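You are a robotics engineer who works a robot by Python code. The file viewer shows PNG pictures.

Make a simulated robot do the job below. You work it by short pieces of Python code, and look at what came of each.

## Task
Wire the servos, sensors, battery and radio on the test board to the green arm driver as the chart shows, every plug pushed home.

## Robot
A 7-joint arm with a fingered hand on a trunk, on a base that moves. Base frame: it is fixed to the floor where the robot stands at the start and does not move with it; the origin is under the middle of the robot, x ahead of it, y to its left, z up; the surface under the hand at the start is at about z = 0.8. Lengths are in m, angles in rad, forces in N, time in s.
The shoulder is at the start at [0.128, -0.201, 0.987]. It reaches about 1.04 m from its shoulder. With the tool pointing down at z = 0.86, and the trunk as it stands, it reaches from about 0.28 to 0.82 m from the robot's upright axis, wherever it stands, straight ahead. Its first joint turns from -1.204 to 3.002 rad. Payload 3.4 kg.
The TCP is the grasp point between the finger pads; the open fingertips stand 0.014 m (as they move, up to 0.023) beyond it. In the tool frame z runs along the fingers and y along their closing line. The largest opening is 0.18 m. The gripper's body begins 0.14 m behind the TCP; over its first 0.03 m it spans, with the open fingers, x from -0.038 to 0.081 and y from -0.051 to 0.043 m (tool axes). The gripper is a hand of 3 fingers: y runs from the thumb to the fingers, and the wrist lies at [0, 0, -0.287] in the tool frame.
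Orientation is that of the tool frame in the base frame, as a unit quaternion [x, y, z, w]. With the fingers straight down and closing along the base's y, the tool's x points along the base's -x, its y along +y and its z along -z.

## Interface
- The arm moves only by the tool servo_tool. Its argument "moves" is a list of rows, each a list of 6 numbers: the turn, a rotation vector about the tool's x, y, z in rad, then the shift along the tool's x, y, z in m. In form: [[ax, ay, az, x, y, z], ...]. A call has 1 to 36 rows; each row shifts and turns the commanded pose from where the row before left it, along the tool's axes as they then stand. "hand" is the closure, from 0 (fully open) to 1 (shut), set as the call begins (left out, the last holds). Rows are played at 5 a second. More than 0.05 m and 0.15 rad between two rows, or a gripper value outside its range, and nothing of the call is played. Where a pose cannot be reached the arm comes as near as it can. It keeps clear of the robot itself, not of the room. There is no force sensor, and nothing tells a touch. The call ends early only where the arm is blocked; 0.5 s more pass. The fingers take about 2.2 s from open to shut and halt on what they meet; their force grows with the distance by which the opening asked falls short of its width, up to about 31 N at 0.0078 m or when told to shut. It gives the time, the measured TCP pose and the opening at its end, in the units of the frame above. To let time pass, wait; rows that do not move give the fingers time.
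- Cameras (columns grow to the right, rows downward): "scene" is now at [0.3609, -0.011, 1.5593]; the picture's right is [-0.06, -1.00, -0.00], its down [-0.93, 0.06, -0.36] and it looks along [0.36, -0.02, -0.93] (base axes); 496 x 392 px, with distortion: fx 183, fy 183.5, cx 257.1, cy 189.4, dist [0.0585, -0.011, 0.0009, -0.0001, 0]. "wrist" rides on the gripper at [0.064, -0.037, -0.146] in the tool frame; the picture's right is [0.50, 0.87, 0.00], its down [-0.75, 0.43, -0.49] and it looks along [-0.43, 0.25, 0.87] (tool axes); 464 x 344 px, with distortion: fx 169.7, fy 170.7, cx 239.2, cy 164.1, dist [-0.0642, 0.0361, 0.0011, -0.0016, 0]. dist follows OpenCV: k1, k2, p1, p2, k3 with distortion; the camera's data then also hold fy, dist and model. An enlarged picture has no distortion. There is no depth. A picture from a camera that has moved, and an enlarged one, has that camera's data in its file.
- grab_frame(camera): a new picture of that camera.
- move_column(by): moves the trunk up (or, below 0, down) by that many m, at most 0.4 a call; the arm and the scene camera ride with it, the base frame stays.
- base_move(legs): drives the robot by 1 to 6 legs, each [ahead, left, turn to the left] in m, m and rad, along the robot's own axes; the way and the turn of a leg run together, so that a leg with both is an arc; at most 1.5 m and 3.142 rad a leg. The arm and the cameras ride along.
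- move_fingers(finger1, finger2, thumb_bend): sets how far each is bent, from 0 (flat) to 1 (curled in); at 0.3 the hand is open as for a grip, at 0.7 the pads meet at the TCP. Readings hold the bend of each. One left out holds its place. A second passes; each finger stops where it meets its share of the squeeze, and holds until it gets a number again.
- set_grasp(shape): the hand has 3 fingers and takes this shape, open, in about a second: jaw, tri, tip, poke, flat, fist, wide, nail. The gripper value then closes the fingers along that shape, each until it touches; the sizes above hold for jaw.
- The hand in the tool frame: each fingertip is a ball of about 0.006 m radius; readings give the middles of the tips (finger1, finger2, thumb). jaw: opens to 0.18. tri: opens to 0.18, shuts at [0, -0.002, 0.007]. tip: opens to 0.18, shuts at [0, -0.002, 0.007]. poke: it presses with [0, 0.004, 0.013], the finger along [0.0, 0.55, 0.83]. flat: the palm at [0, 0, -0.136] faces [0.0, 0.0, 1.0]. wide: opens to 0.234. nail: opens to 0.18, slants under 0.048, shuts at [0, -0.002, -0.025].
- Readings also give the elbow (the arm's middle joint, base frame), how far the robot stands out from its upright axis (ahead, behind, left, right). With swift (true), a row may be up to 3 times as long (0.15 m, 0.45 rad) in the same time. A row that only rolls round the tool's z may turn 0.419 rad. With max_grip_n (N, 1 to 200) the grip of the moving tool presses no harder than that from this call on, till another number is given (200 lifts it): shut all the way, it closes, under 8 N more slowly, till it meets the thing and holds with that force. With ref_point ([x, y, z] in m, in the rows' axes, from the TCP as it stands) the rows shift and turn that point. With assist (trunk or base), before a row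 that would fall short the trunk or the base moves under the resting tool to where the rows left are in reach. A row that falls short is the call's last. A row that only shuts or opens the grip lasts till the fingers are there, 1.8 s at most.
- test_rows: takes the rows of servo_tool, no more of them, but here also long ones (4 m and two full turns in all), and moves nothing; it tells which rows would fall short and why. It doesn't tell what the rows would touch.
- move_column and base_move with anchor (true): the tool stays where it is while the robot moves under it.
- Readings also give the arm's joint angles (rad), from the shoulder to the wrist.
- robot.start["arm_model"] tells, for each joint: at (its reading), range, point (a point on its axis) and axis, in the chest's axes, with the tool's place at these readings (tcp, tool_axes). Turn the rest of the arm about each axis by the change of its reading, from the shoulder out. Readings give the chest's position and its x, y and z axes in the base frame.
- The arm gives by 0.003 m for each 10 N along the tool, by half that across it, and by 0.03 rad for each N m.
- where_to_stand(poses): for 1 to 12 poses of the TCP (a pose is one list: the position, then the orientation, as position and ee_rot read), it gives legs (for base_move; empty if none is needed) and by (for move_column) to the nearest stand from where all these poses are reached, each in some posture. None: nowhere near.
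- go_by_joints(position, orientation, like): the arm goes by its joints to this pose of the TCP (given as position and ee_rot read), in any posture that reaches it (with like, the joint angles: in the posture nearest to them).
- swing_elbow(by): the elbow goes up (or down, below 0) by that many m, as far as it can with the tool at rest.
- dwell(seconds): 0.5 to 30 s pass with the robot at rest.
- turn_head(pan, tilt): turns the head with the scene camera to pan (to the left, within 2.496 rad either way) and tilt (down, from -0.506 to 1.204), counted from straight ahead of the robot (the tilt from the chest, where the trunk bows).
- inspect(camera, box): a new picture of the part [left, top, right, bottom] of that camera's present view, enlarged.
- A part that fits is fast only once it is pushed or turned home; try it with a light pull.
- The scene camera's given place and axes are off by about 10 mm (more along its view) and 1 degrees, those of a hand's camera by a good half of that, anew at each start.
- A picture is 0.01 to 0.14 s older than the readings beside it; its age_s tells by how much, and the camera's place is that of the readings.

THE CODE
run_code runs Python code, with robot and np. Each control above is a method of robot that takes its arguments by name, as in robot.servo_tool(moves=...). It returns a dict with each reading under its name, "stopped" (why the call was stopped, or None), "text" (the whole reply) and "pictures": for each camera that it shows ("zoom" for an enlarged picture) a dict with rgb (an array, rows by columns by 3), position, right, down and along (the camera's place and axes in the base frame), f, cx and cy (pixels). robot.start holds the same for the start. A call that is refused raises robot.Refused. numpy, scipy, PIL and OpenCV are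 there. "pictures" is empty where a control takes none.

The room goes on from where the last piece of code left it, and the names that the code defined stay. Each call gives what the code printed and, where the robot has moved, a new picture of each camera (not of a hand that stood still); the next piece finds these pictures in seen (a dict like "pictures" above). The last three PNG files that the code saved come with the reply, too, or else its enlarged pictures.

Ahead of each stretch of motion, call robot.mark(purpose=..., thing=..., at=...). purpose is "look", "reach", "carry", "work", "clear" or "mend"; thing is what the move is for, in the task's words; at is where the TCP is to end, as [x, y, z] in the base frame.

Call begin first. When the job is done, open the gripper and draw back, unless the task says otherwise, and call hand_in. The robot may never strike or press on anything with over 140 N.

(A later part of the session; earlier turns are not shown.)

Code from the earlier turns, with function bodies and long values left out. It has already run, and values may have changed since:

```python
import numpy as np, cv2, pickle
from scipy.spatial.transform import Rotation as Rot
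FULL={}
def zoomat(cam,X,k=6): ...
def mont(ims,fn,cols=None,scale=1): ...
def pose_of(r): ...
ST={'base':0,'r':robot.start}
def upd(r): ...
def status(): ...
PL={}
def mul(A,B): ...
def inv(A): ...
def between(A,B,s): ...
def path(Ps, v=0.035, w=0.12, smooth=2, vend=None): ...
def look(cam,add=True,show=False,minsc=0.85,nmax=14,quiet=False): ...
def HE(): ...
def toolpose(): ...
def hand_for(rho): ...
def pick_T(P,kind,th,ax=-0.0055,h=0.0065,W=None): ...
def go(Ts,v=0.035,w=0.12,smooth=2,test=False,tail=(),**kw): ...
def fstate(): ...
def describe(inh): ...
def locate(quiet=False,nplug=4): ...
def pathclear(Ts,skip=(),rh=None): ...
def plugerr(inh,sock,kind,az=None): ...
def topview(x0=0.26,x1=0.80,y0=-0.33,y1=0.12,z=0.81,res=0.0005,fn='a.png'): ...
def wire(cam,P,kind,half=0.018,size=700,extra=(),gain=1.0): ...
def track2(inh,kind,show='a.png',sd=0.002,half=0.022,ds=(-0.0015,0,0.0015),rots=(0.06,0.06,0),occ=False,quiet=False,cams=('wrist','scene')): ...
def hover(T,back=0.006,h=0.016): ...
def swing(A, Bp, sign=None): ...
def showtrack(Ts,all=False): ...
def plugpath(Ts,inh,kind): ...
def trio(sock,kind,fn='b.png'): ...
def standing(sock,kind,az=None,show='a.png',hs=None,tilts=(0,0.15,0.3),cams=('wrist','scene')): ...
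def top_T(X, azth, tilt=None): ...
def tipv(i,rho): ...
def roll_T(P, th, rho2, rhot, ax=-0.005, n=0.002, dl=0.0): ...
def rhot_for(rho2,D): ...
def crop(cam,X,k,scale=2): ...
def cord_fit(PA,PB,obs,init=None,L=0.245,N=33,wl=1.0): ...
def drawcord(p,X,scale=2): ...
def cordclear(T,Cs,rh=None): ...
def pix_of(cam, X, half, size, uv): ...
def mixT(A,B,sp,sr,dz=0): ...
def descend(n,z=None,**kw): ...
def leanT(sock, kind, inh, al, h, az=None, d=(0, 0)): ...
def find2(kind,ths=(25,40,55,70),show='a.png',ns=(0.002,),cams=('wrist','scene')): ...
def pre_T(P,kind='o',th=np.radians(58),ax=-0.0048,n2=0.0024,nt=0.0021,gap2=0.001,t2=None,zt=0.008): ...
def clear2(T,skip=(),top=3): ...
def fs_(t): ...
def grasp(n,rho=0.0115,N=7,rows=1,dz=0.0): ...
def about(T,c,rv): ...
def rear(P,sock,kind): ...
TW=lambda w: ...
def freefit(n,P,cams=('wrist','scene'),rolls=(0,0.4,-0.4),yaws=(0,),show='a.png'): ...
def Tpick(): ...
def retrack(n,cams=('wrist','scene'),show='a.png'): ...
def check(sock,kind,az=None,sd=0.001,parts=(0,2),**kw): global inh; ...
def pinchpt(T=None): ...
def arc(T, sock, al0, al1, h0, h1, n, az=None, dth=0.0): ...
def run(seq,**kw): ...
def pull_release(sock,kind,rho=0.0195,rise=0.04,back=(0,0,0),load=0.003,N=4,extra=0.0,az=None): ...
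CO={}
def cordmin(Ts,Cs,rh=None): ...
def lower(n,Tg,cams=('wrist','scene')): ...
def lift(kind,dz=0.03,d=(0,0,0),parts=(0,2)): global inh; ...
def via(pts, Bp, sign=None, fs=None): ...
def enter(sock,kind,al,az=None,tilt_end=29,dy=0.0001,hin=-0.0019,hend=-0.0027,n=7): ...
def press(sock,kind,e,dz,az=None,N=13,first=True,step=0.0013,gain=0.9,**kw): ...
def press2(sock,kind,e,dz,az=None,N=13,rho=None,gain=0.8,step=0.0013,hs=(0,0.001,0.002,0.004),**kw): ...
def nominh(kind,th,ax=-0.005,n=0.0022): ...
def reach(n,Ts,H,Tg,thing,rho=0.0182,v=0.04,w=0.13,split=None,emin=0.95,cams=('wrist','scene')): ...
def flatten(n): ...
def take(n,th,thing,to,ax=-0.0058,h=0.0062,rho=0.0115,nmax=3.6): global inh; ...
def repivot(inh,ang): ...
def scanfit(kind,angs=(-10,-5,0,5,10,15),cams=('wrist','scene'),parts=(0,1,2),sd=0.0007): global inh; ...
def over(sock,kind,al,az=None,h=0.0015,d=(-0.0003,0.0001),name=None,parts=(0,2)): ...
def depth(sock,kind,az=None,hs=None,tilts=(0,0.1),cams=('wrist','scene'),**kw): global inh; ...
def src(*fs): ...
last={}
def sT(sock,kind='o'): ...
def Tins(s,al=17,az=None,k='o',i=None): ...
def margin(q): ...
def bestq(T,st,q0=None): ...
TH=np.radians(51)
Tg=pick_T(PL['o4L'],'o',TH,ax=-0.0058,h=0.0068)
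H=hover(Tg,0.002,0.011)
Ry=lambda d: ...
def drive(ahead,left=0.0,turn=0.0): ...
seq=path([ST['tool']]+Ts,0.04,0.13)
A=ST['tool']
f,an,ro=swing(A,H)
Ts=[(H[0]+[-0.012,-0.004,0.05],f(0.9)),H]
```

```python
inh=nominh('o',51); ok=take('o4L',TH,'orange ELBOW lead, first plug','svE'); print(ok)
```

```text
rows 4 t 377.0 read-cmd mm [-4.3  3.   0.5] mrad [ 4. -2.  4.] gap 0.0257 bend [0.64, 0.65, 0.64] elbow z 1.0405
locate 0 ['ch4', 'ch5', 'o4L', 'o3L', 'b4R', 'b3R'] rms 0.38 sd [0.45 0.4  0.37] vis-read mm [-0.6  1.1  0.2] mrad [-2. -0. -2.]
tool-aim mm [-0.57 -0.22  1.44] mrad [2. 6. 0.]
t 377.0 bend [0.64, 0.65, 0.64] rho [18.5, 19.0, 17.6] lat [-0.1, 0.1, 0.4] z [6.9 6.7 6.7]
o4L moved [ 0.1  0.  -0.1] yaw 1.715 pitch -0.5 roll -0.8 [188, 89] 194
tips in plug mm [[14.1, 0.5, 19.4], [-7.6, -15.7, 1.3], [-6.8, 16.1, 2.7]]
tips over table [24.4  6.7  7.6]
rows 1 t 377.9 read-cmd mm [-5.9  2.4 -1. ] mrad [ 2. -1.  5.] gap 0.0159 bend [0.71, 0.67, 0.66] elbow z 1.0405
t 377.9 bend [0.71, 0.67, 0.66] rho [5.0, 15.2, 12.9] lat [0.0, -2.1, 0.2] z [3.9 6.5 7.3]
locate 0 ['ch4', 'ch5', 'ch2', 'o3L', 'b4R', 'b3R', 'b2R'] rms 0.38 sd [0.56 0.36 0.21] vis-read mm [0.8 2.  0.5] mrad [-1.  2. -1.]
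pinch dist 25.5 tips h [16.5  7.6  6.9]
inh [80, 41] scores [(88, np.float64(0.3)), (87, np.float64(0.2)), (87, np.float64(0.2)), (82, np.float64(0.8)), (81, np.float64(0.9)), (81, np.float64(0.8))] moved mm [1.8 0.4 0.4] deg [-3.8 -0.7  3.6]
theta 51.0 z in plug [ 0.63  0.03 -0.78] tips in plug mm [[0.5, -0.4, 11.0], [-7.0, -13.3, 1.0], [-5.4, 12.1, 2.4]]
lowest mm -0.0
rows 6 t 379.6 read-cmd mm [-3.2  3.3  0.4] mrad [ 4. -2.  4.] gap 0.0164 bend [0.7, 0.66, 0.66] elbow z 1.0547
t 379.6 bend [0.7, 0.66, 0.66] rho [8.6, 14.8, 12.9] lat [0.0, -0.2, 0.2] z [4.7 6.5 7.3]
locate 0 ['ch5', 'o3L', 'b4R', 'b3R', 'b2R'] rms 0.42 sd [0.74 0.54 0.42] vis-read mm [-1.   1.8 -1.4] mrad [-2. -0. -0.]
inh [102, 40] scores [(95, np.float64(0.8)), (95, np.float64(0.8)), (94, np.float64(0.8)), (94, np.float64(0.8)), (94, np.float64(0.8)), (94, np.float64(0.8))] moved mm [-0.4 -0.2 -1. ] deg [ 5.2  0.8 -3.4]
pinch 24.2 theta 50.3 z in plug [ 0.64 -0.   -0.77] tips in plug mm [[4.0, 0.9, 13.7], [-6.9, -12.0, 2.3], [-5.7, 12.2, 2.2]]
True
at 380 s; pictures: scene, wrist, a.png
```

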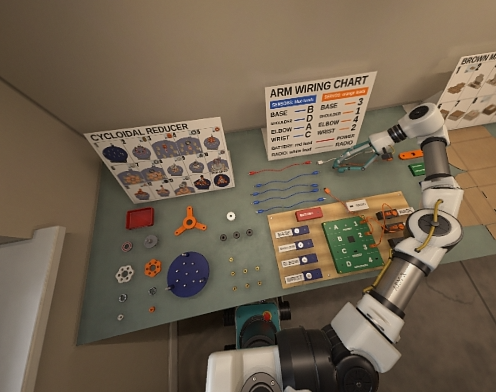

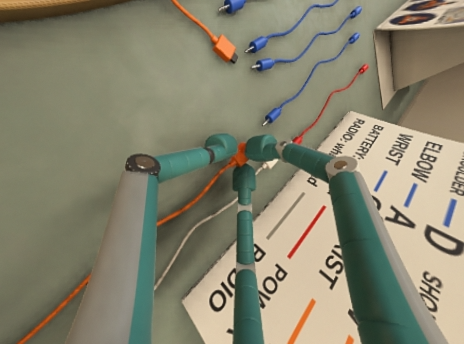

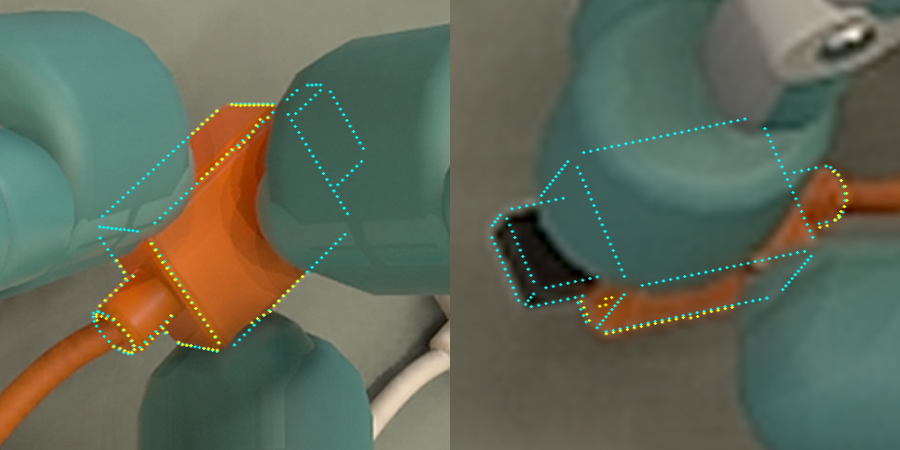

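```python
AL=np.radians(17); Bp=leanT('svE','o',inh,AL,0.007)
def tractrix(P,q,L=0.225):
    out=[]; q=np.array(q,float)
    for a,b in zip(P[:-1],P[1:]):
        for s in np.linspace(0,1,20):
            p=(a+(b-a)*s)[:2]; d=p-q; n=np.linalg.norm(d)
            if n>L: q=q+d/n*(n-L)
        out.append(q.round(3).tolist())
    return out
pts=[(0.665,-0.07,0.86),(0.605,-0.16,0.88),(0.55,-0.28,0.89),(0.45,-0.365,0.875),(0.35,-0.425,0.868)]
allp=np.array([mul(ST['tool'],inh)[0]]+pts+[(0.30,-0.425,0.868),(0.305,-0.33,0.89),(0.345,-0.22,0.92),(0.379,-0.161,0.875)])
print(tractrix(allp,PL['o4R'][0][:2]))
Ts=via(pts,Bp,fs=[0.12,0.35,0.65,0.9,1.0])[:-1]
print(pathclear(Ts,skip=('o4R',)),cordmin(Ts,list(CO.values())),plugpath(Ts,inh,'o')); print(go(Ts,v=0.028,w=0.12,test=True)); showtrack(Ts,True)
```

```text
[[0.739, -0.237], [0.739, -0.237], [0.739, -0.237], [0.654, -0.27], [0.55, -0.322], [0.509, -0.34], [0.509, -0.34], [0.509, -0.34], [0.509, -0.34]]
swing, roll [  51. -100.]
(((31.5, 'table', 'f2.0'), 0), 59) (69.5, 'f1.50', 17) (0.0316, 'table', 0, 31)
every row is in reach
[-0.66  2.13  0.69  0.78 -0.52  1.73  1.94] 0.0 elbow [ 0.323 -0.137  1.084] wrist [ 0.667 -0.24   1.107]
[-0.27  1.89  0.55  0.97 -0.79  1.67  1.57] 0.0 elbow [ 0.224 -0.182  1.083] wrist [ 0.558 -0.297  1.143]
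[ 0.2   1.62  0.52  0.98 -1.28  1.74  0.99] 0.0 elbow [ 0.155 -0.206  1.021] wrist [ 0.443 -0.366  1.157]
[ 0.13  1.28  1.24  1.14 -1.88  1.96  0.41] 0.0 elbow [ 0.112 -0.199  0.907] wrist [ 0.299 -0.404  1.131]
[-0.3   1.19  1.71  1.07 -1.86  1.94  0.03] 0.0 elbow [ 0.048 -0.192  0.905] wrist [ 0.184 -0.445  1.117]
max ik err mm 0.0
at 380 s; pictures: scene, wrist
```

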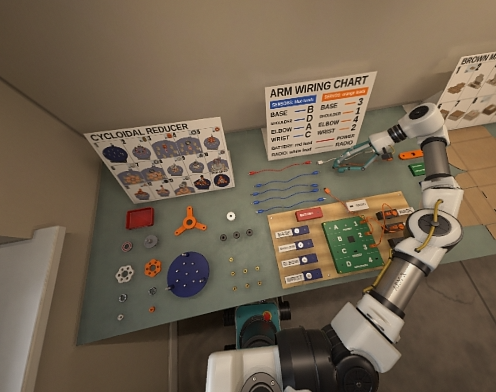

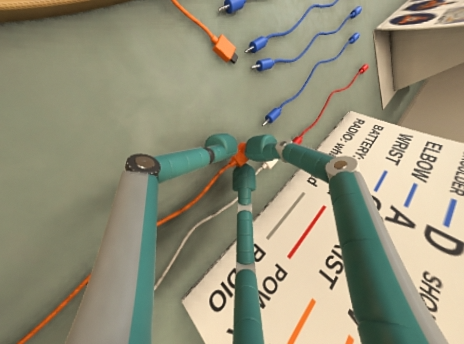

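```python
go(Ts,v=0.028,w=0.12); fstate(); drive(-0.05); locate(); look('scene',add=False,quiet=True); fstate()
inh=track2(inh,'o',sd=0.001,show='b.png'); describe(inh); print(mul(ST['tool'],inh)[0]); status()
im=topview(0.26,0.80,-0.55,-0.05,0.805,0.0006,'a.png')
```

```text
rows 23 t 385.4 read-cmd mm [-5.1  0.9  0.1] mrad [-1.  3. -1.] gap 0.0164 bend [0.7, 0.66, 0.66] elbow z 0.9253
t 385.4 bend [0.7, 0.66, 0.66] rho [8.6, 14.8, 12.9] lat [0.0, -0.2, 0.2] z [4.7 6.5 7.3]
base [-0.0628, 0.3814, 0.008] t 386.6
locate 4 ['svlW', 'svlS'] rms 0.5 sd [0.47 0.37 0.44] vis-read mm [-0.4 -0.7 -1.1] mrad [0. 1. 2.]
t 386.6 bend [0.7, 0.66, 0.66] rho [8.6, 14.8, 12.9] lat [0.0, -0.2, 0.2] z [4.7 6.5 7.3]
inh [97, 32] scores [(85, np.float64(0.3)), (84, np.float64(0.4)), (83, np.float64(0.4)), (83, np.float64(0.3)), (83, np.float64(0.3)), (83, np.float64(0.3))] moved mm [ 0.6 -0.4  0.1] deg [ 0.6 -1.9 -0.8]
theta 52.2 z in plug [ 0.61  0.   -0.79] tips in plug mm [[3.9, 1.5, 13.5], [-7.3, -11.7, 2.5], [-6.4, 12.6, 2.2]]
[ 0.2995 -0.4292  0.8667]
t 386.6 pos [0.2907, -0.4309, 0.877] gap 0.0164 bend [0.7, 0.66, 0.66] q [-0.539, 1.183, 1.785, 1.072, -1.705, 1.854, 0.058] elbow [-0.0264, -0.1888, 0.9236] base [-0.0628, 0.3814, 0.008] chest [0.049, 0.3721, 0.997]
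at 387 s; pictures: scene, wrist, b.png, a.png
```

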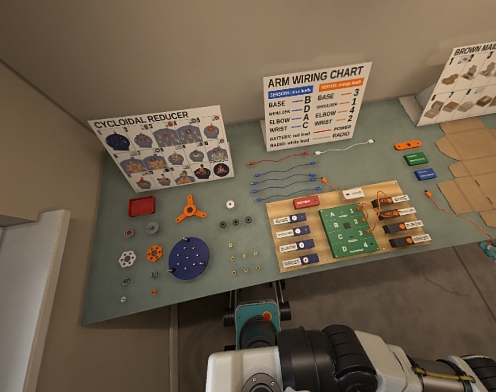

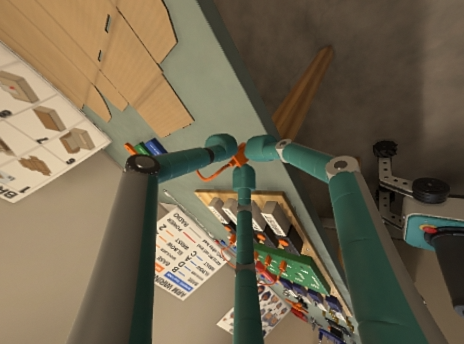

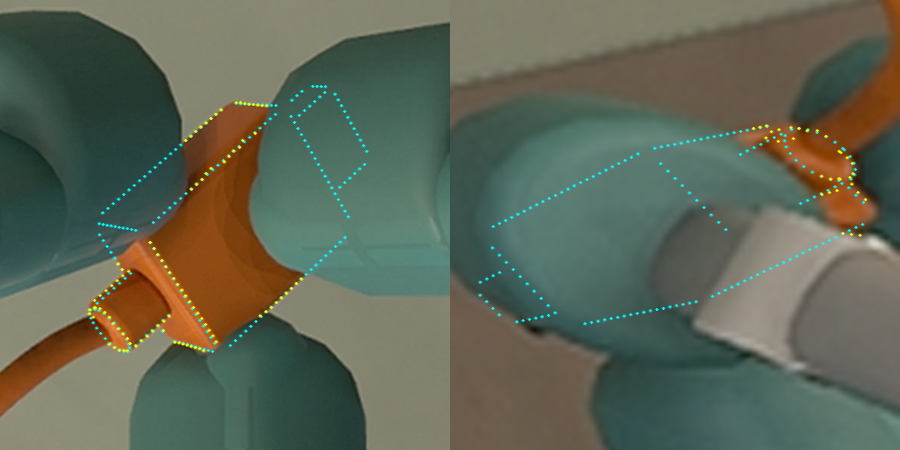

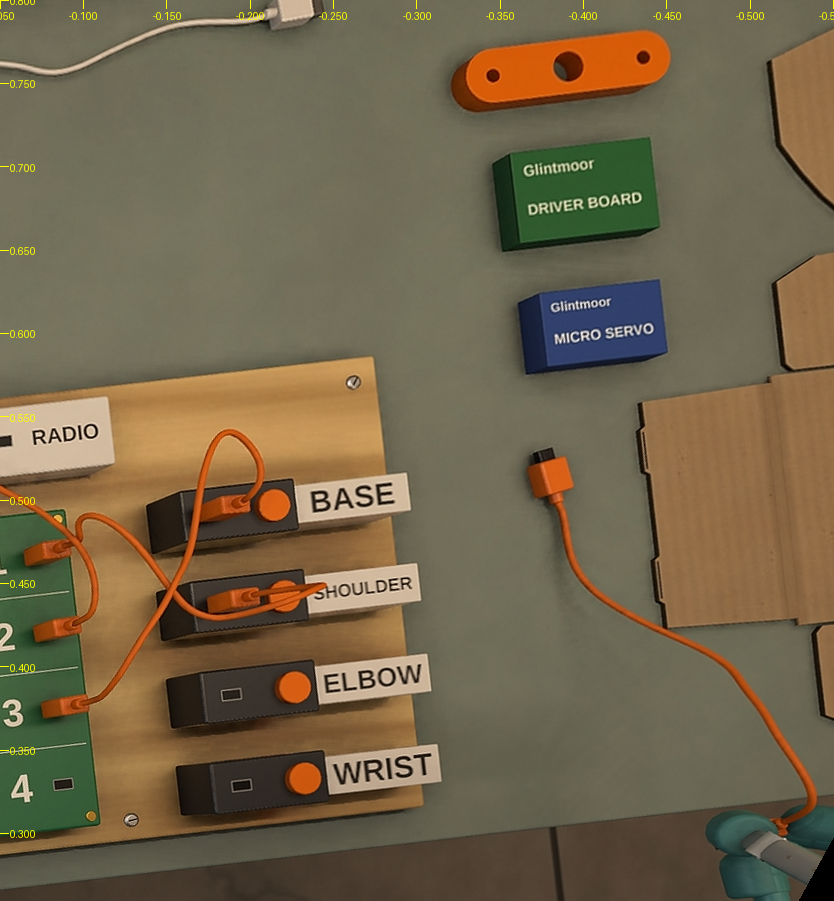

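```python
PL.pop('o4R',None)
Bp=leanT('svE','o',inh,AL,0.007)
Ts=via([(0.312,-0.34,0.885),(0.345,-0.24,0.90),(0.374,-0.175,0.895)],Bp,fs=[0.3,0.7,1.0])
print(pathclear(Ts),cordmin(Ts,list(CO.values())),plugpath(Ts,inh,'o')); t_=go(Ts,v=0.028,w=0.12,test=True); print(t_)
if t_.startswith('every'):
    go(Ts,v=0.028,w=0.12); fstate(); e=check('svE','o'); trio('svE','o'); im=topview(0.26,0.62,-0.48,-0.05,0.805,0.0006,'c.png')
```

```text
swing, roll [ 2. -1.]
(((14.2, 'servoE', 'f1.47'), 32), 33) (36.5, 'f2.47', 27) (0.0064, 'servoE', 16, 17)
every row is in reach
rows 13 t 390.4 read-cmd mm [-6.  -0.  -1.6] mrad [-0.  4.  1.] gap 0.0164 bend [0.7, 0.66, 0.66] elbow z 0.8887
t 390.4 bend [0.7, 0.66, 0.66] rho [8.6, 14.8, 12.9] lat [0.0, -0.2, 0.2] z [4.7 6.5 7.3]
locate 12 [] rms 0.53 sd [0.09 0.07 0.16] vis-read mm [ 0.7  0.1 -0.4] mrad [-1. -1. -2.]
inh [91, 60] scores [(93, np.float64(-0.1)), (92, np.float64(-0.2)), (92, np.float64(-0.1)), (91, np.float64(-0.2)), (91, np.float64(-0.2)), (91, np.float64(-0.1))] moved mm [-0.1  0.1 -0. ] deg [ 0.2  0.2 -0.1]
pinch 24.2 theta 52.0 z in plug [ 0.62 -0.   -0.79] tips in plug mm [[3.9, 1.5, 13.5], [-7.2, -11.8, 2.6], [-6.4, 12.4, 2.1]]
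rear off mm [ 8.09 -0.18] gap if upright 12.92
svE tip off mm [ 0.35 -0.14] tip h 6.04 face h 12.75 tilt/yaw deg [ 0.  16.8 -0.4]
at 391 s; pictures: scene, wrist, a.png, b.png, c.png
```

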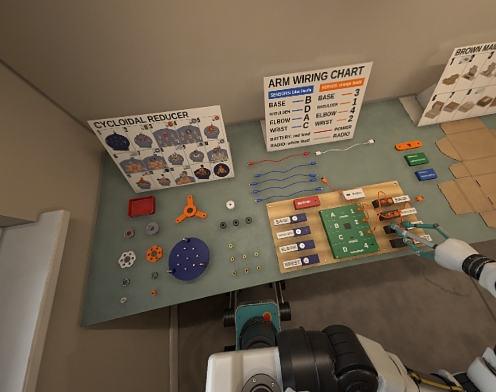

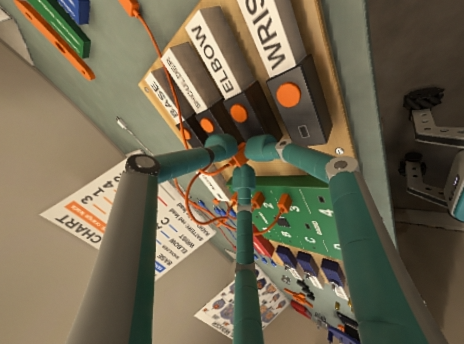

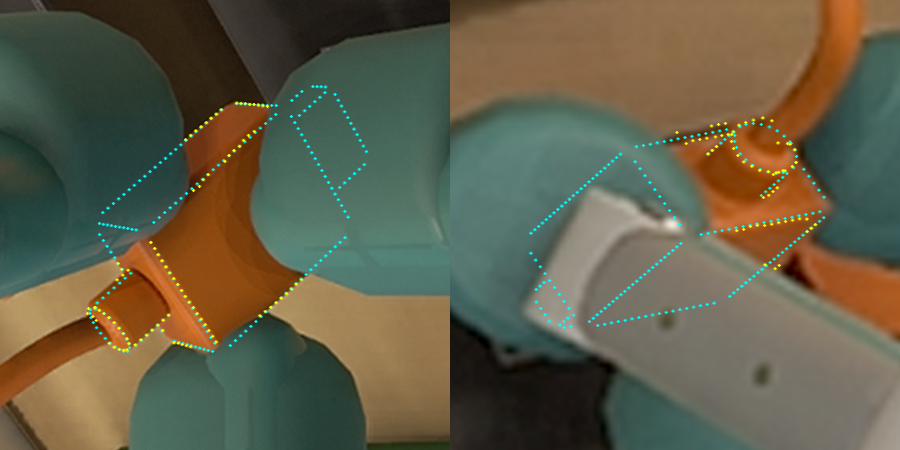

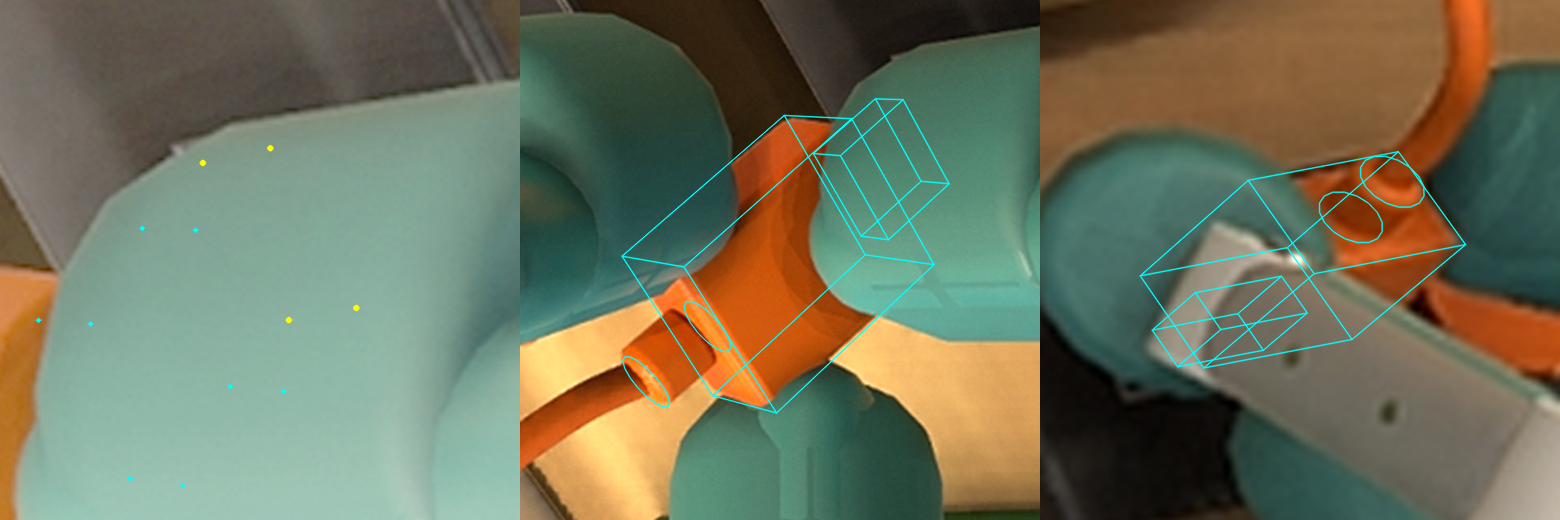

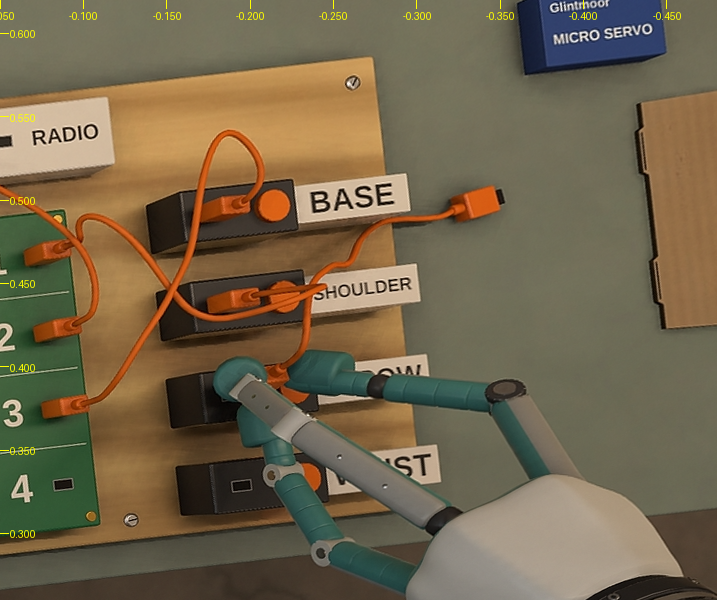

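```python
e=over('svE','o',AL,name='ELBOW servo socket')
```

```text
rows 3 t 391.8 read-cmd mm [-5.7  1.5 -0.2] mrad [-0.  1.  1.] gap 0.0164 bend [0.7, 0.66, 0.66] elbow z 0.8917
t 391.8 bend [0.7, 0.66, 0.66] rho [8.6, 14.8, 12.9] lat [0.0, -0.2, 0.2] z [4.7 6.5 7.3]
locate 11 [] rms 0.59 sd [0.09 0.08 0.16] vis-read mm [ 0.  -1.2 -1.5] mrad [-1. -1.  0.]
inh [91, 52] scores [(88, np.float64(-1.1)), (84, np.float64(0.1)), (83, np.float64(-1.1)), (83, np.float64(-0.2)), (82, np.float64(-1.0)), (82, np.float64(-1.0))] moved mm [-1.4  0.9  0.2] deg [ 0.3  0.2 -0.5]
pinch 24.2 theta 51.7 z in plug [ 0.62 -0.   -0.79] tips in plug mm [[5.2, 0.7, 13.3], [-5.7, -12.7, 2.4], [-5.1, 11.5, 1.8]]
rear off mm [ 7.35 -0.7 ] gap if upright 10.02
svE tip off mm [-0.3  -0.47] tip h 3.21 face h 9.92 tilt/yaw deg [ 0.5 16.6 -0.3]
[(11.2, 'servoE', 'f1.47'), (13.2, 'servoW', 'f1.48'), (18.2, 'svlabE', 'th.0')]
at 392 s; pictures: scene, wrist, a.png, b.png
```

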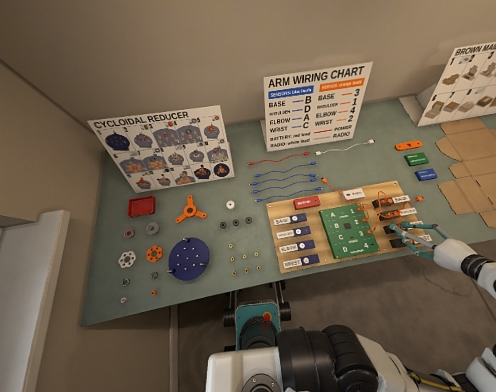

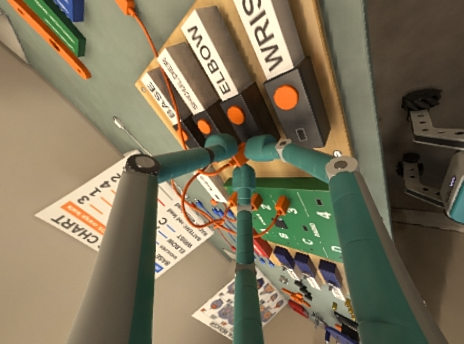

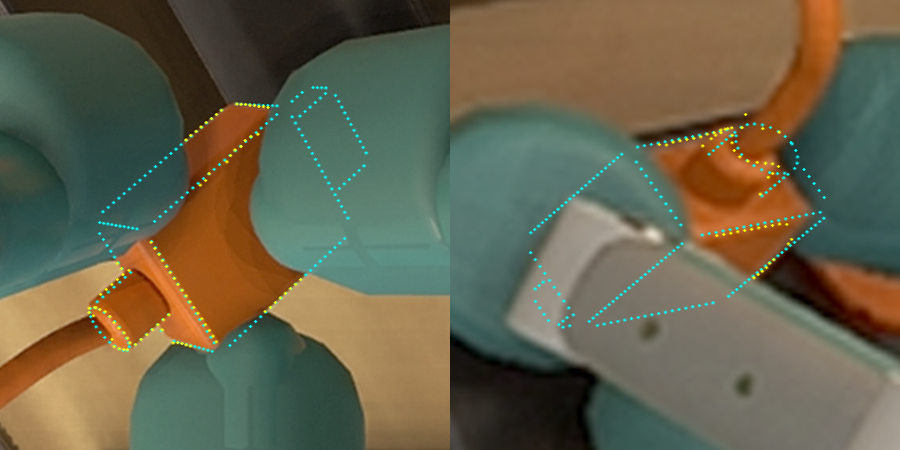

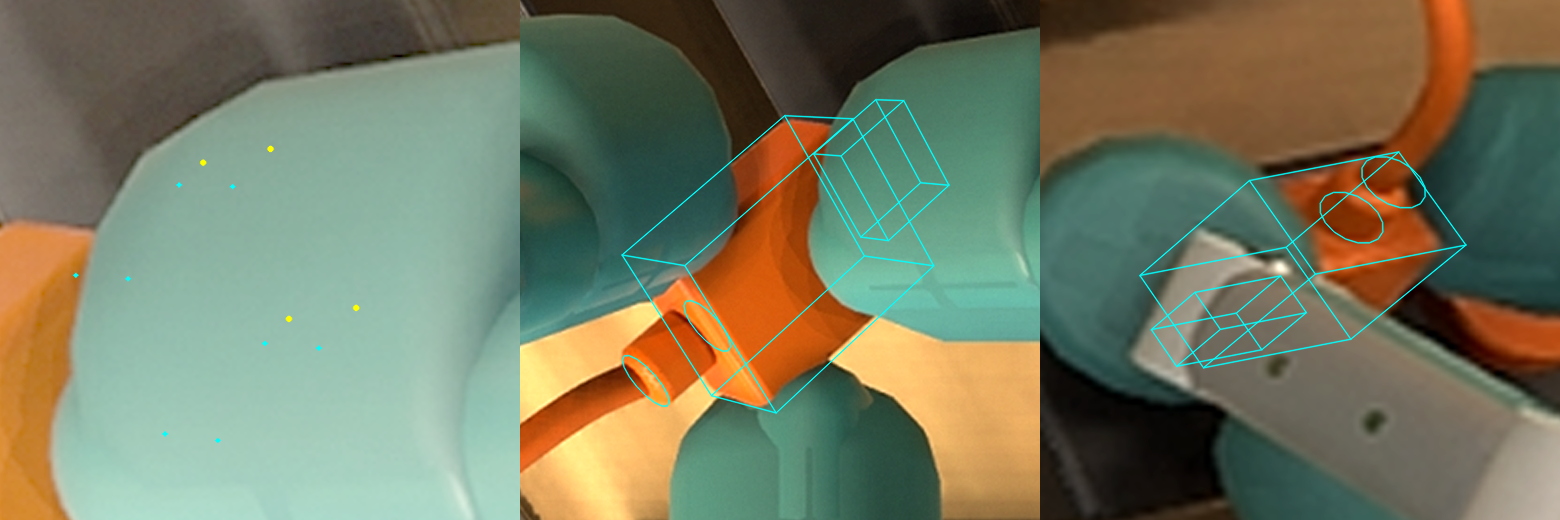

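```python
i0=mul(inh,inv((np.array([-1.4,0.9,0.2])*1e-3,Rot.from_rotvec(np.radians([0.3,0.2,-0.5])).as_matrix())))
describe(i0); plugerr(i0,'svE','o')
i1=track2(i0,'o',sd=0.0003,ds=(0,)); describe(i1); plugerr(i1,'svE','o')
P=mul(ST['tool'],i1); mont([wire('wrist',P,'o',0.02,600,gain=1.5),wire('scene',P,'o',0.02,600,gain=1.3)],'b.png')
```

```text
theta 51.9 z in plug [ 0.62 -0.   -0.79] tips in plug mm [[3.9, 1.5, 13.5], [-7.2, -11.8, 2.5], [-6.4, 12.5, 2.1]]
svE tip off mm [-0.57  0.28] tip h 1.83 face h 8.53 tilt/yaw deg [ 0.  16.8  0.1]
inh [93, 53] scores [(83, np.float64(-0.8)), (81, np.float64(-0.7)), (80, np.float64(-0.7)), (79, np.float64(-0.7)), (78, np.float64(-0.7)), (78, np.float64(-0.6))] moved mm [-1.3  0.8 -0. ] deg [ 1.  -0.4 -0.2]
theta 52.3 z in plug [ 0.61 -0.01 -0.79] tips in plug mm [[5.2, 1.0, 13.4], [-5.9, -12.5, 2.8], [-5.1, 11.7, 2.0]]
svE tip off mm [-0.26 -0.43] tip h 3.1 face h 9.78 tilt/yaw deg [ 0.1 17.1 -0.9]
at 392 s; pictures: a.png, b.png
```

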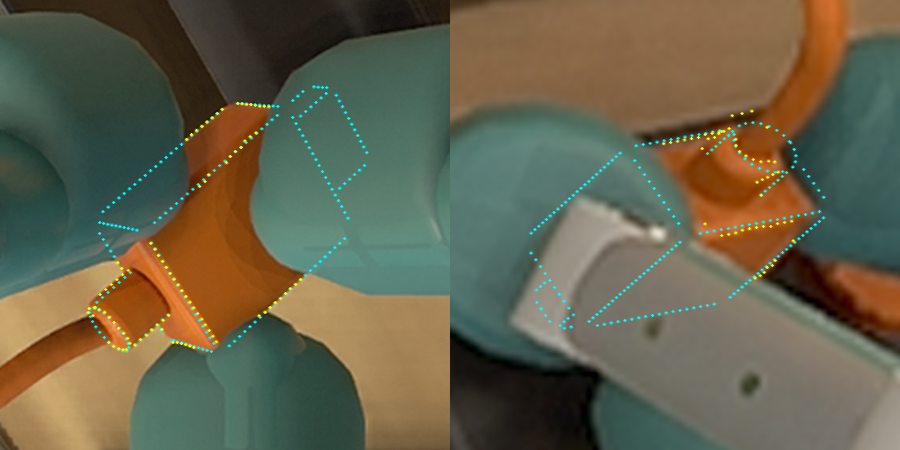

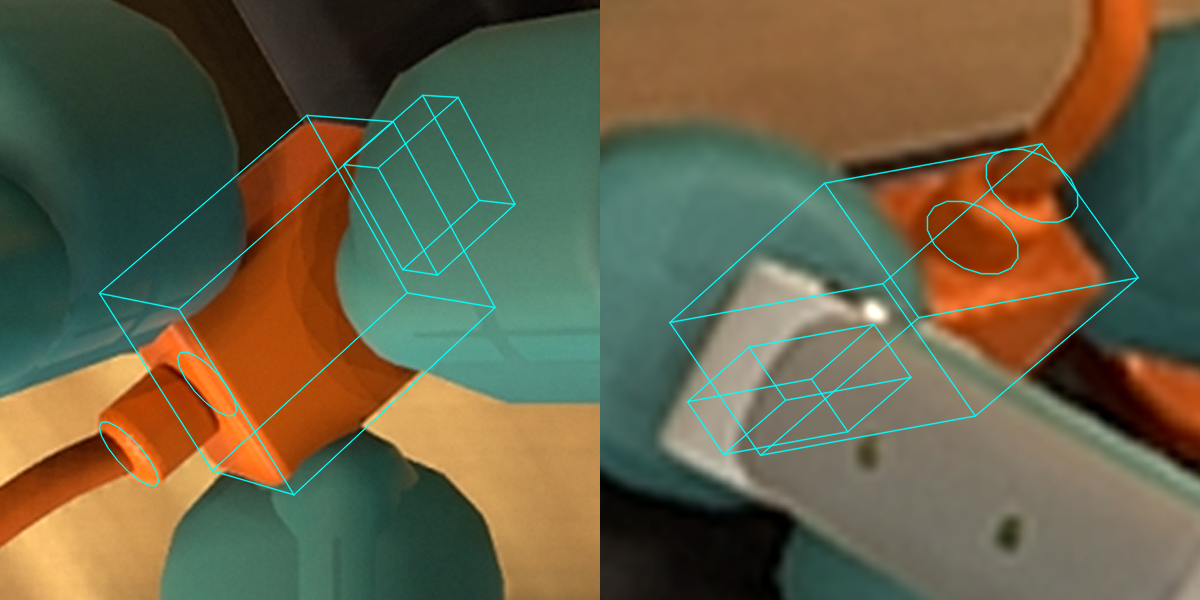

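```python
P=mul(ST['tool'],i0); mont([wire('wrist',P,'o',0.02,600,gain=1.5),wire('scene',P,'o',0.02,600,gain=1.3)],'b.png')
```

```text
at 392 s; pictures: b.png
```

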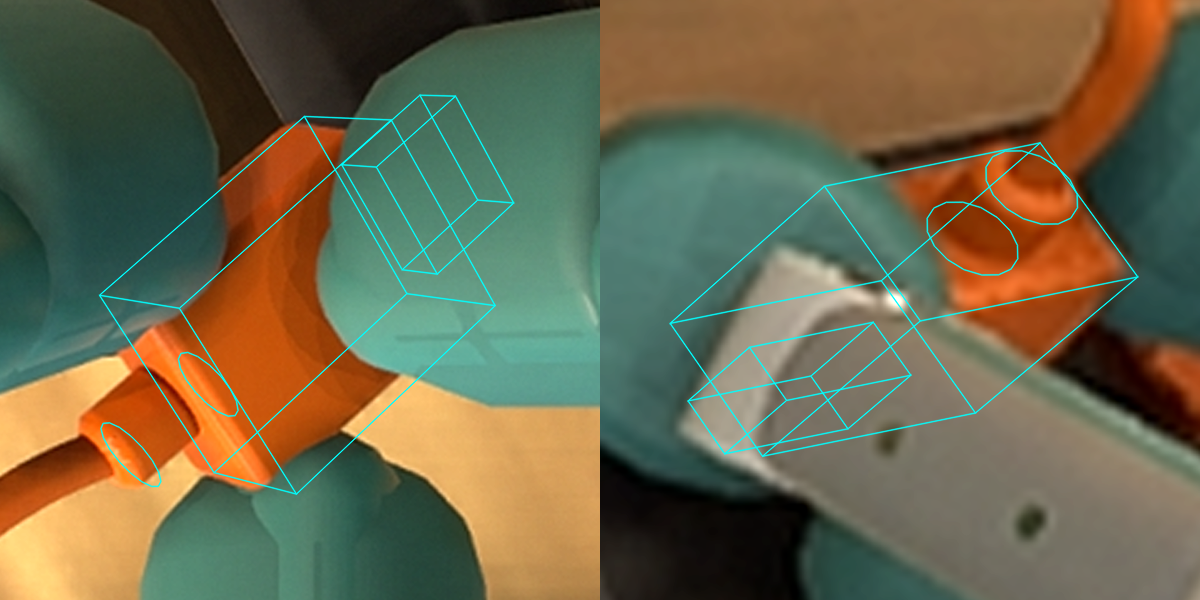

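```python
import glob,json,re
fs=sorted(glob.glob('pics/*_wrist.png'),key=lambda s:int(re.findall(r'\d+',s)[0]))[-8:]; print(fs)
from PIL import Image
ims=[np.array(Image.open(f_).convert('RGB')) for f_ in fs]
mont([cv2.resize(i[125:200,205:280],(450,450),interpolation=cv2.INTER_CUBIC) for i in ims],'a.png',cols=4)
for f_ in fs: 
    j=json.load(open(f_[:-3]+'json')); print(f_,{k:j[k] for k in j if k in('position','age_s','cx','cy')})
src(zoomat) ; print(last['zoomat']); print(last['campose']); print(last['look'])
```

```text
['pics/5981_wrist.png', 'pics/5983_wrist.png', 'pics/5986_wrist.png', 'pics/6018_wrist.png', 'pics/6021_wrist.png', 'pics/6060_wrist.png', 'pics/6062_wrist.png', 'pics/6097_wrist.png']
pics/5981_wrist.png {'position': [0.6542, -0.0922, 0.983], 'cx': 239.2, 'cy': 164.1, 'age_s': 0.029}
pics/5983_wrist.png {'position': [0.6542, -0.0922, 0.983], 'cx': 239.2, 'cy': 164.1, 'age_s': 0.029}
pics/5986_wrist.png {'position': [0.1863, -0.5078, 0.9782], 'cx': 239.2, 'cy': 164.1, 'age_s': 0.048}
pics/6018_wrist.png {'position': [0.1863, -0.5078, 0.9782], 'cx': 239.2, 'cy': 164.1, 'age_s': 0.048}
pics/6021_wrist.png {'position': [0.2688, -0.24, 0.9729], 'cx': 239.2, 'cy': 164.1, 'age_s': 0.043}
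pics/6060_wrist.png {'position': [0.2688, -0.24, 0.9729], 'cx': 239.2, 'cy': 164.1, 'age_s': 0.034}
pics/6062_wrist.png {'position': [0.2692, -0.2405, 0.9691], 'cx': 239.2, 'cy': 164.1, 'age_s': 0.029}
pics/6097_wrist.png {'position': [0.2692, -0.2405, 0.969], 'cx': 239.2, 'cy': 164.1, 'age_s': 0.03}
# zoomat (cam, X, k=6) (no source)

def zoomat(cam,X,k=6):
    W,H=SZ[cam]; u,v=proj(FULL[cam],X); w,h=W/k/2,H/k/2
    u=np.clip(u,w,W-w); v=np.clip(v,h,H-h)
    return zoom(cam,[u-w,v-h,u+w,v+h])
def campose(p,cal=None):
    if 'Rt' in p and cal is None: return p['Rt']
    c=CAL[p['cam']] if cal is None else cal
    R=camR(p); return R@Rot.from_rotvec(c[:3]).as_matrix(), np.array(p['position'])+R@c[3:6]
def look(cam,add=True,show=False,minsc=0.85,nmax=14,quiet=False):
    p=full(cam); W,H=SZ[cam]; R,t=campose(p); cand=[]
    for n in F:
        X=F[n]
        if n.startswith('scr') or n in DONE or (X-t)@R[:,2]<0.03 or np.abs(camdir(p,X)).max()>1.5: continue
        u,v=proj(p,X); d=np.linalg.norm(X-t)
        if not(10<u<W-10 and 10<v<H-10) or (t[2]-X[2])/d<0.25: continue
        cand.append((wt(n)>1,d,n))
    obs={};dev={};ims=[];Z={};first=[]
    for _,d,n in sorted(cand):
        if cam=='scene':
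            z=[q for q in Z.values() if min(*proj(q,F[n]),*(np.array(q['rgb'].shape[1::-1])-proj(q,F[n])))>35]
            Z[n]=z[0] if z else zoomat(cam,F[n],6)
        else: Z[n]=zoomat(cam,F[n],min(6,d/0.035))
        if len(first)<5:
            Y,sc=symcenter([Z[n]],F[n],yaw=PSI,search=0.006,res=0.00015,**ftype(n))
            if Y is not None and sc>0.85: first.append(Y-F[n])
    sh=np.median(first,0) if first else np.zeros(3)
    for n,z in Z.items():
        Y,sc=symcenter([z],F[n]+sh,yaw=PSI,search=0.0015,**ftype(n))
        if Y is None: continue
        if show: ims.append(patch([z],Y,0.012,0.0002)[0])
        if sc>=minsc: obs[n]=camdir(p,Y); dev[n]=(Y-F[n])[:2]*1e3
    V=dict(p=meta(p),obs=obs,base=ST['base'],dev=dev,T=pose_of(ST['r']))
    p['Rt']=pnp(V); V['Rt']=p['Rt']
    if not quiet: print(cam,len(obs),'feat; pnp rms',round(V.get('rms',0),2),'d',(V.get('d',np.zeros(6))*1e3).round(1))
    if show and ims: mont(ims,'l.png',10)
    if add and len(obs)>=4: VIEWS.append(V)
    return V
at 392 s; pictures: a.png
```

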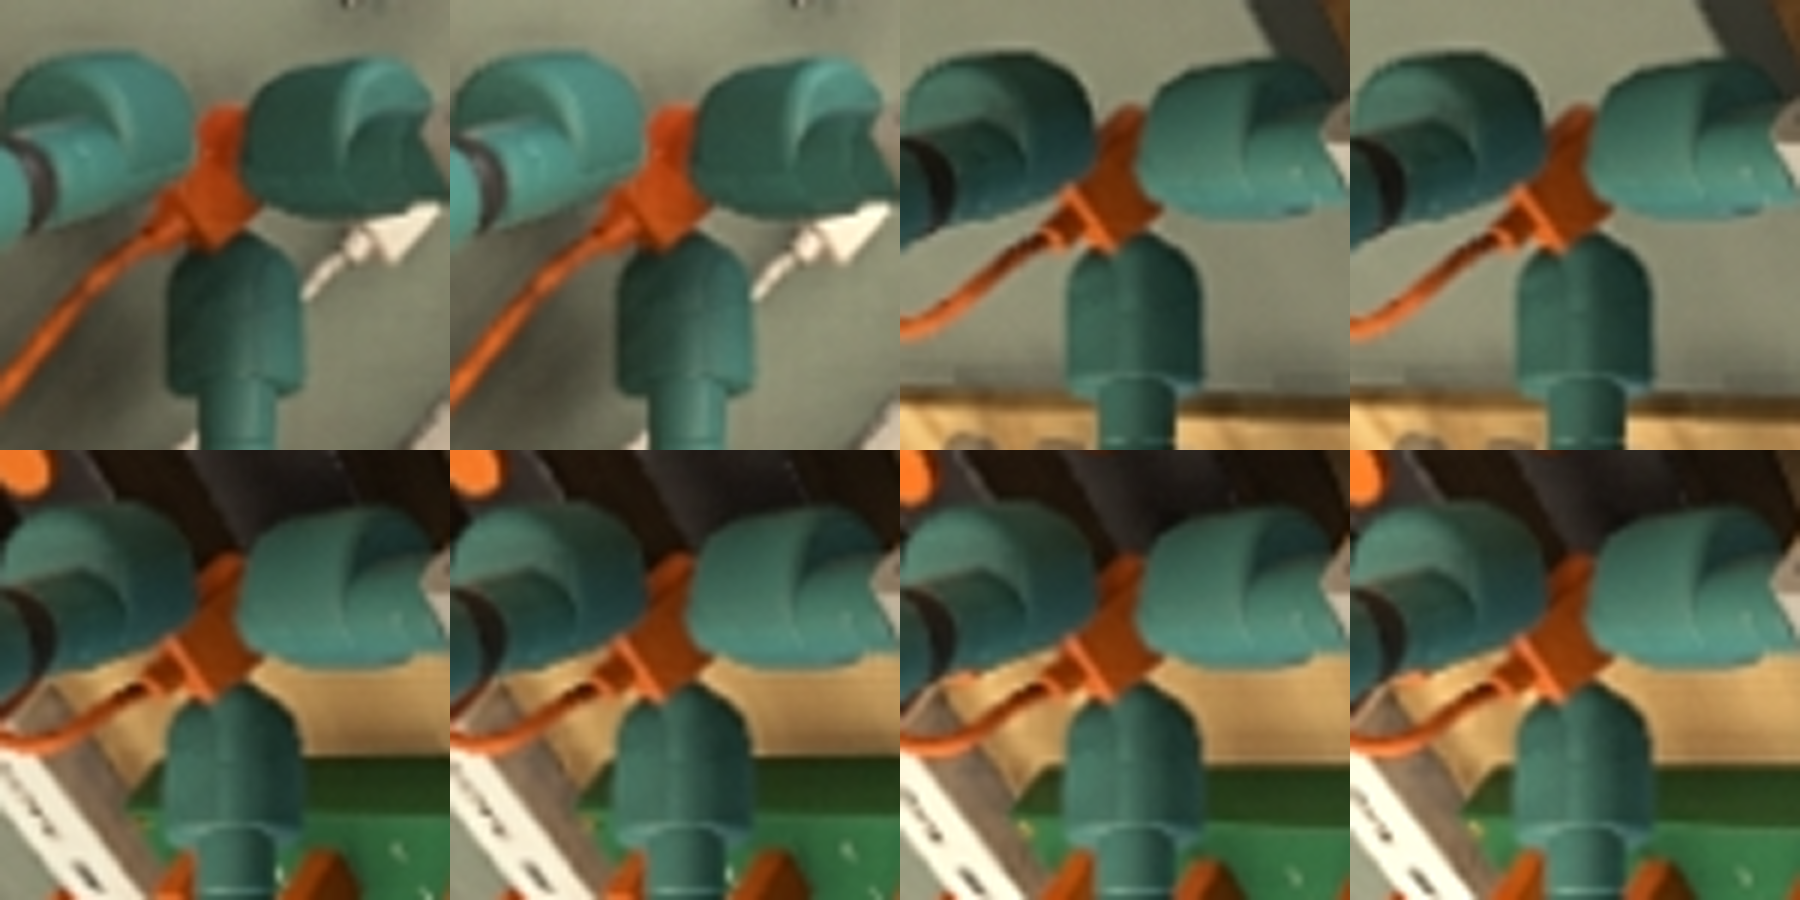

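```python
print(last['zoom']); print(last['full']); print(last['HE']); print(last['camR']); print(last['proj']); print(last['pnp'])
p=FULL['wrist']; z=zoomat('wrist',P[0],5); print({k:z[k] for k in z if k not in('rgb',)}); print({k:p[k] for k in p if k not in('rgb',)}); print(toolpose(),ST['tool'])
```

```text
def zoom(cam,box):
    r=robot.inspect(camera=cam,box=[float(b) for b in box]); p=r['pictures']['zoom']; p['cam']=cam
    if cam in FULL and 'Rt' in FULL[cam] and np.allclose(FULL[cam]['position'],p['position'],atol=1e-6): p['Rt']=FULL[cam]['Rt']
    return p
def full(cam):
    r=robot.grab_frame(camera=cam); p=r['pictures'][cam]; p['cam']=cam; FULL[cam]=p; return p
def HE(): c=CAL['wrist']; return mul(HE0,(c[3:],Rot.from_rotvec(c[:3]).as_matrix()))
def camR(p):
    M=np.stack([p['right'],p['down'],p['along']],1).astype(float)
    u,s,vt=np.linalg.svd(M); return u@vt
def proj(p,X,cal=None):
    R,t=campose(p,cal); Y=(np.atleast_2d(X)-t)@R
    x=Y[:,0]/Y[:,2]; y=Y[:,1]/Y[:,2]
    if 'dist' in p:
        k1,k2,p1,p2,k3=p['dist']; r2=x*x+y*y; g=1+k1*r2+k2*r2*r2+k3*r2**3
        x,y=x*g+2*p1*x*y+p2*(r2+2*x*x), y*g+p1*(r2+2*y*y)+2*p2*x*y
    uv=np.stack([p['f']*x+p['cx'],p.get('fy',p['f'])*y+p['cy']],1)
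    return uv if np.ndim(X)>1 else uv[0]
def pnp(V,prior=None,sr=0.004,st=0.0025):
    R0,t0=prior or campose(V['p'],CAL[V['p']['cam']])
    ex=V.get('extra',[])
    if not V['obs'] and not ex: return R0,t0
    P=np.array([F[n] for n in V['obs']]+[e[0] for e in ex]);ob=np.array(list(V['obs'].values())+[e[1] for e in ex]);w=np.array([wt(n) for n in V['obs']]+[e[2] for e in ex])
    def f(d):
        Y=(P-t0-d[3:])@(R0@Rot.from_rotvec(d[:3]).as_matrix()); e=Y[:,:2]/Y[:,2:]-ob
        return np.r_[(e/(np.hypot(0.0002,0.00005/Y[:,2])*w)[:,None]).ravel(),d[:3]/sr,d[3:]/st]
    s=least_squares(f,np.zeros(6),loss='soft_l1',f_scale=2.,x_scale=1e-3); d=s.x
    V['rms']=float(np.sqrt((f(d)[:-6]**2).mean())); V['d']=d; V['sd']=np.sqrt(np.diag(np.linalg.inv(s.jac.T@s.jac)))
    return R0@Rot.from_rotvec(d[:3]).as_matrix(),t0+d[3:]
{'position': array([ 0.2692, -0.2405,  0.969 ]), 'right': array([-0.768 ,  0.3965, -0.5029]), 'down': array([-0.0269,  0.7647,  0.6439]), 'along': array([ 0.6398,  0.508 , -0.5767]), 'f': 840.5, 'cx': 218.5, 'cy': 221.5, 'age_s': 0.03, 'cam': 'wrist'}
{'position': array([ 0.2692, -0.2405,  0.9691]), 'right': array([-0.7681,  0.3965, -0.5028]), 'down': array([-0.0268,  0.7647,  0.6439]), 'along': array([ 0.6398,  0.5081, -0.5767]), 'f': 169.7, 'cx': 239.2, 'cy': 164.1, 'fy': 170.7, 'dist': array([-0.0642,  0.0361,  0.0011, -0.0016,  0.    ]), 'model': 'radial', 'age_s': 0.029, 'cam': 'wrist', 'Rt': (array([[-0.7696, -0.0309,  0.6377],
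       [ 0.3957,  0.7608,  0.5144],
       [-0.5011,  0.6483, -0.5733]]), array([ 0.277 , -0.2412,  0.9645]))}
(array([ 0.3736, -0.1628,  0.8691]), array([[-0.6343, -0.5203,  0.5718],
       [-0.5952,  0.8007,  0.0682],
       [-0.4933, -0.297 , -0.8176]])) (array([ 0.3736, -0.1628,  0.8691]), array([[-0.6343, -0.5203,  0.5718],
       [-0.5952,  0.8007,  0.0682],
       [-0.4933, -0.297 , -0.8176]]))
at 392 s; pictures: 6104_zoom.png
```

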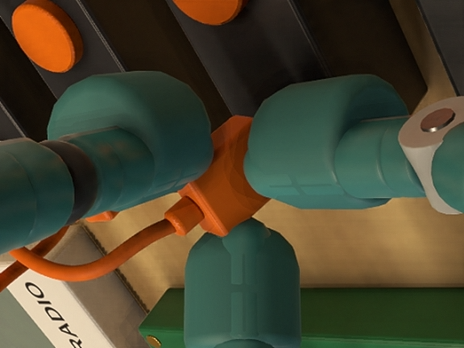

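```python
def zoom(cam,box):
    r=robot.inspect(camera=cam,box=[float(b) for b in box]); p=r['pictures']['zoom']; p['cam']=cam
    if cam in FULL and 'Rt' in FULL[cam] and np.allclose(FULL[cam]['position'],p['position'],atol=3.1e-4): p['Rt']=FULL[cam]['Rt']
    return p
inh=i0; e=check('svE','o',sd=0.0007); trio('svE','o')
```

```text
locate 12 [] rms 0.57 sd [0.09 0.08 0.16] vis-read mm [ 0.1 -1.2 -1.6] mrad [-1. -1.  0.]
inh [89, 61] scores [(98, np.float64(-0.1)), (97, np.float64(-0.1)), (96, np.float64(-0.1)), (96, np.float64(-0.2)), (96, np.float64(-0.2)), (95, np.float64(-0.2))] moved mm [-0.1  0.1  0.1] deg [ 3.6 -0.6  0.1]
pinch 24.2 theta 52.5 z in plug [ 0.61 -0.05 -0.79] tips in plug mm [[4.1, 2.3, 13.2], [-7.1, -11.6, 3.3], [-6.3, 12.5, 1.3]]
rear off mm [7.26 0.26] gap if upright 8.62
svE tip off mm [-0.73  0.24] tip h 1.9 face h 8.58 tilt/yaw deg [-0.6 17.3 -3.5]
at 392 s; pictures: a.png, b.png
```

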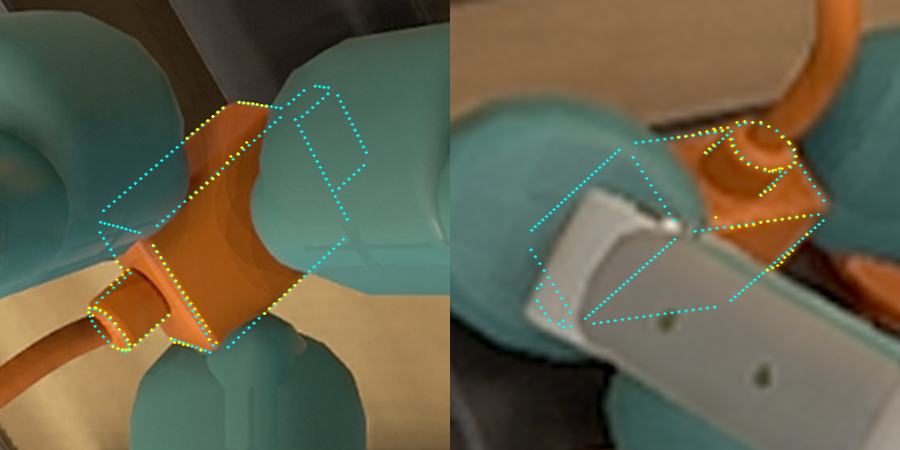

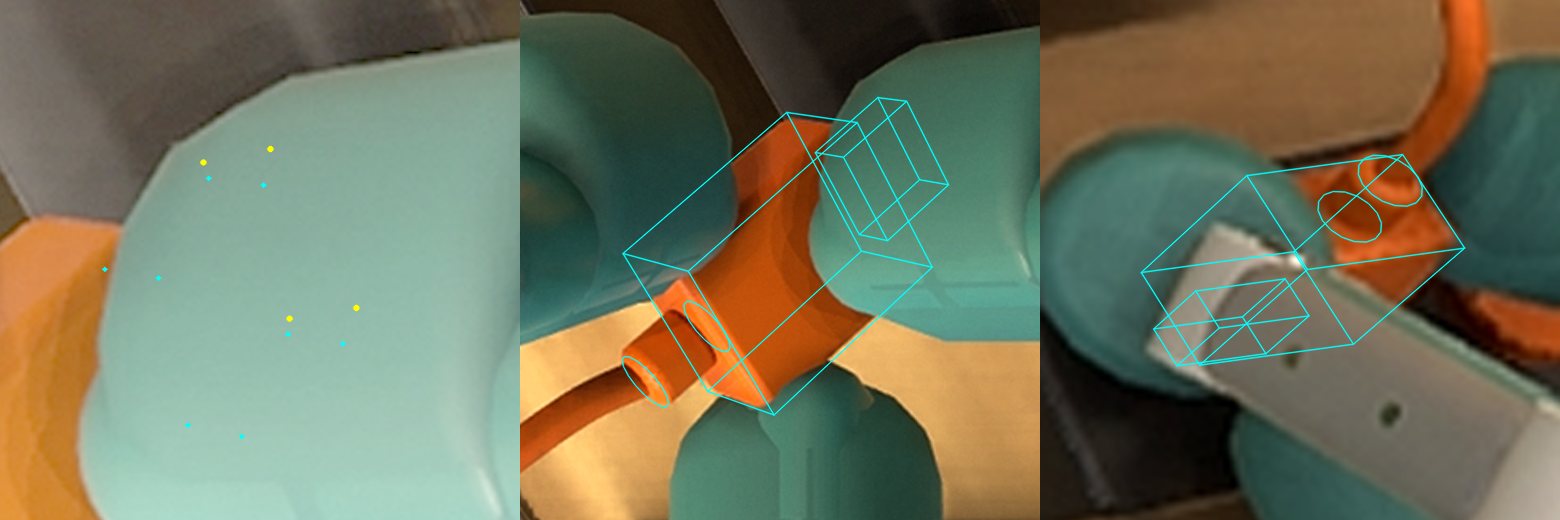

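```python
inh=between(i0,inh,0.5)
Ps,h,e=enter('svE','o',AL,tilt_end=29,hin=-0.0017,hend=-0.0022); Z0=ST['err'][0][2]
```

```text
rows 11 t 394.5 read-cmd mm [-6.1 -0.2 -1.4] mrad [-0.  2. -3.] gap 0.0138 bend [0.7, 0.66, 0.67] elbow z 0.9114
t 394.5 bend [0.7, 0.66, 0.67] rho [8.7, 14.0, 14.3] lat [-0.4, 0.7, -0.4] z [5.8 6.8 7.7]
locate 10 [] rms 0.55 sd [0.09 0.08 0.16] vis-read mm [ 0.4  1.1 -0.9] mrad [ 3. -2.  1.]
svE face h mm 5.86 off [1.17 0.06] tilt/yaw [ 0.6 -1.6  3.5] [90, 57] [90, 86, 84, 84, 84]
rear off mm [ 0.46 -0.22] gap if upright 5.85
theta 27.4 z in plug [ 0.89  0.01 -0.46] tips in plug mm [[0.2, 0.3, 17.6], [-6.4, -11.6, 2.5], [-5.6, 12.3, 2.6]]
[(9.3, 'servoE', 'f1.0'), (9.3, 'servoW', 'f1.47'), (14.4, 'svlabE', 'th.0')]
at 395 s; pictures: scene, wrist, a.png
```

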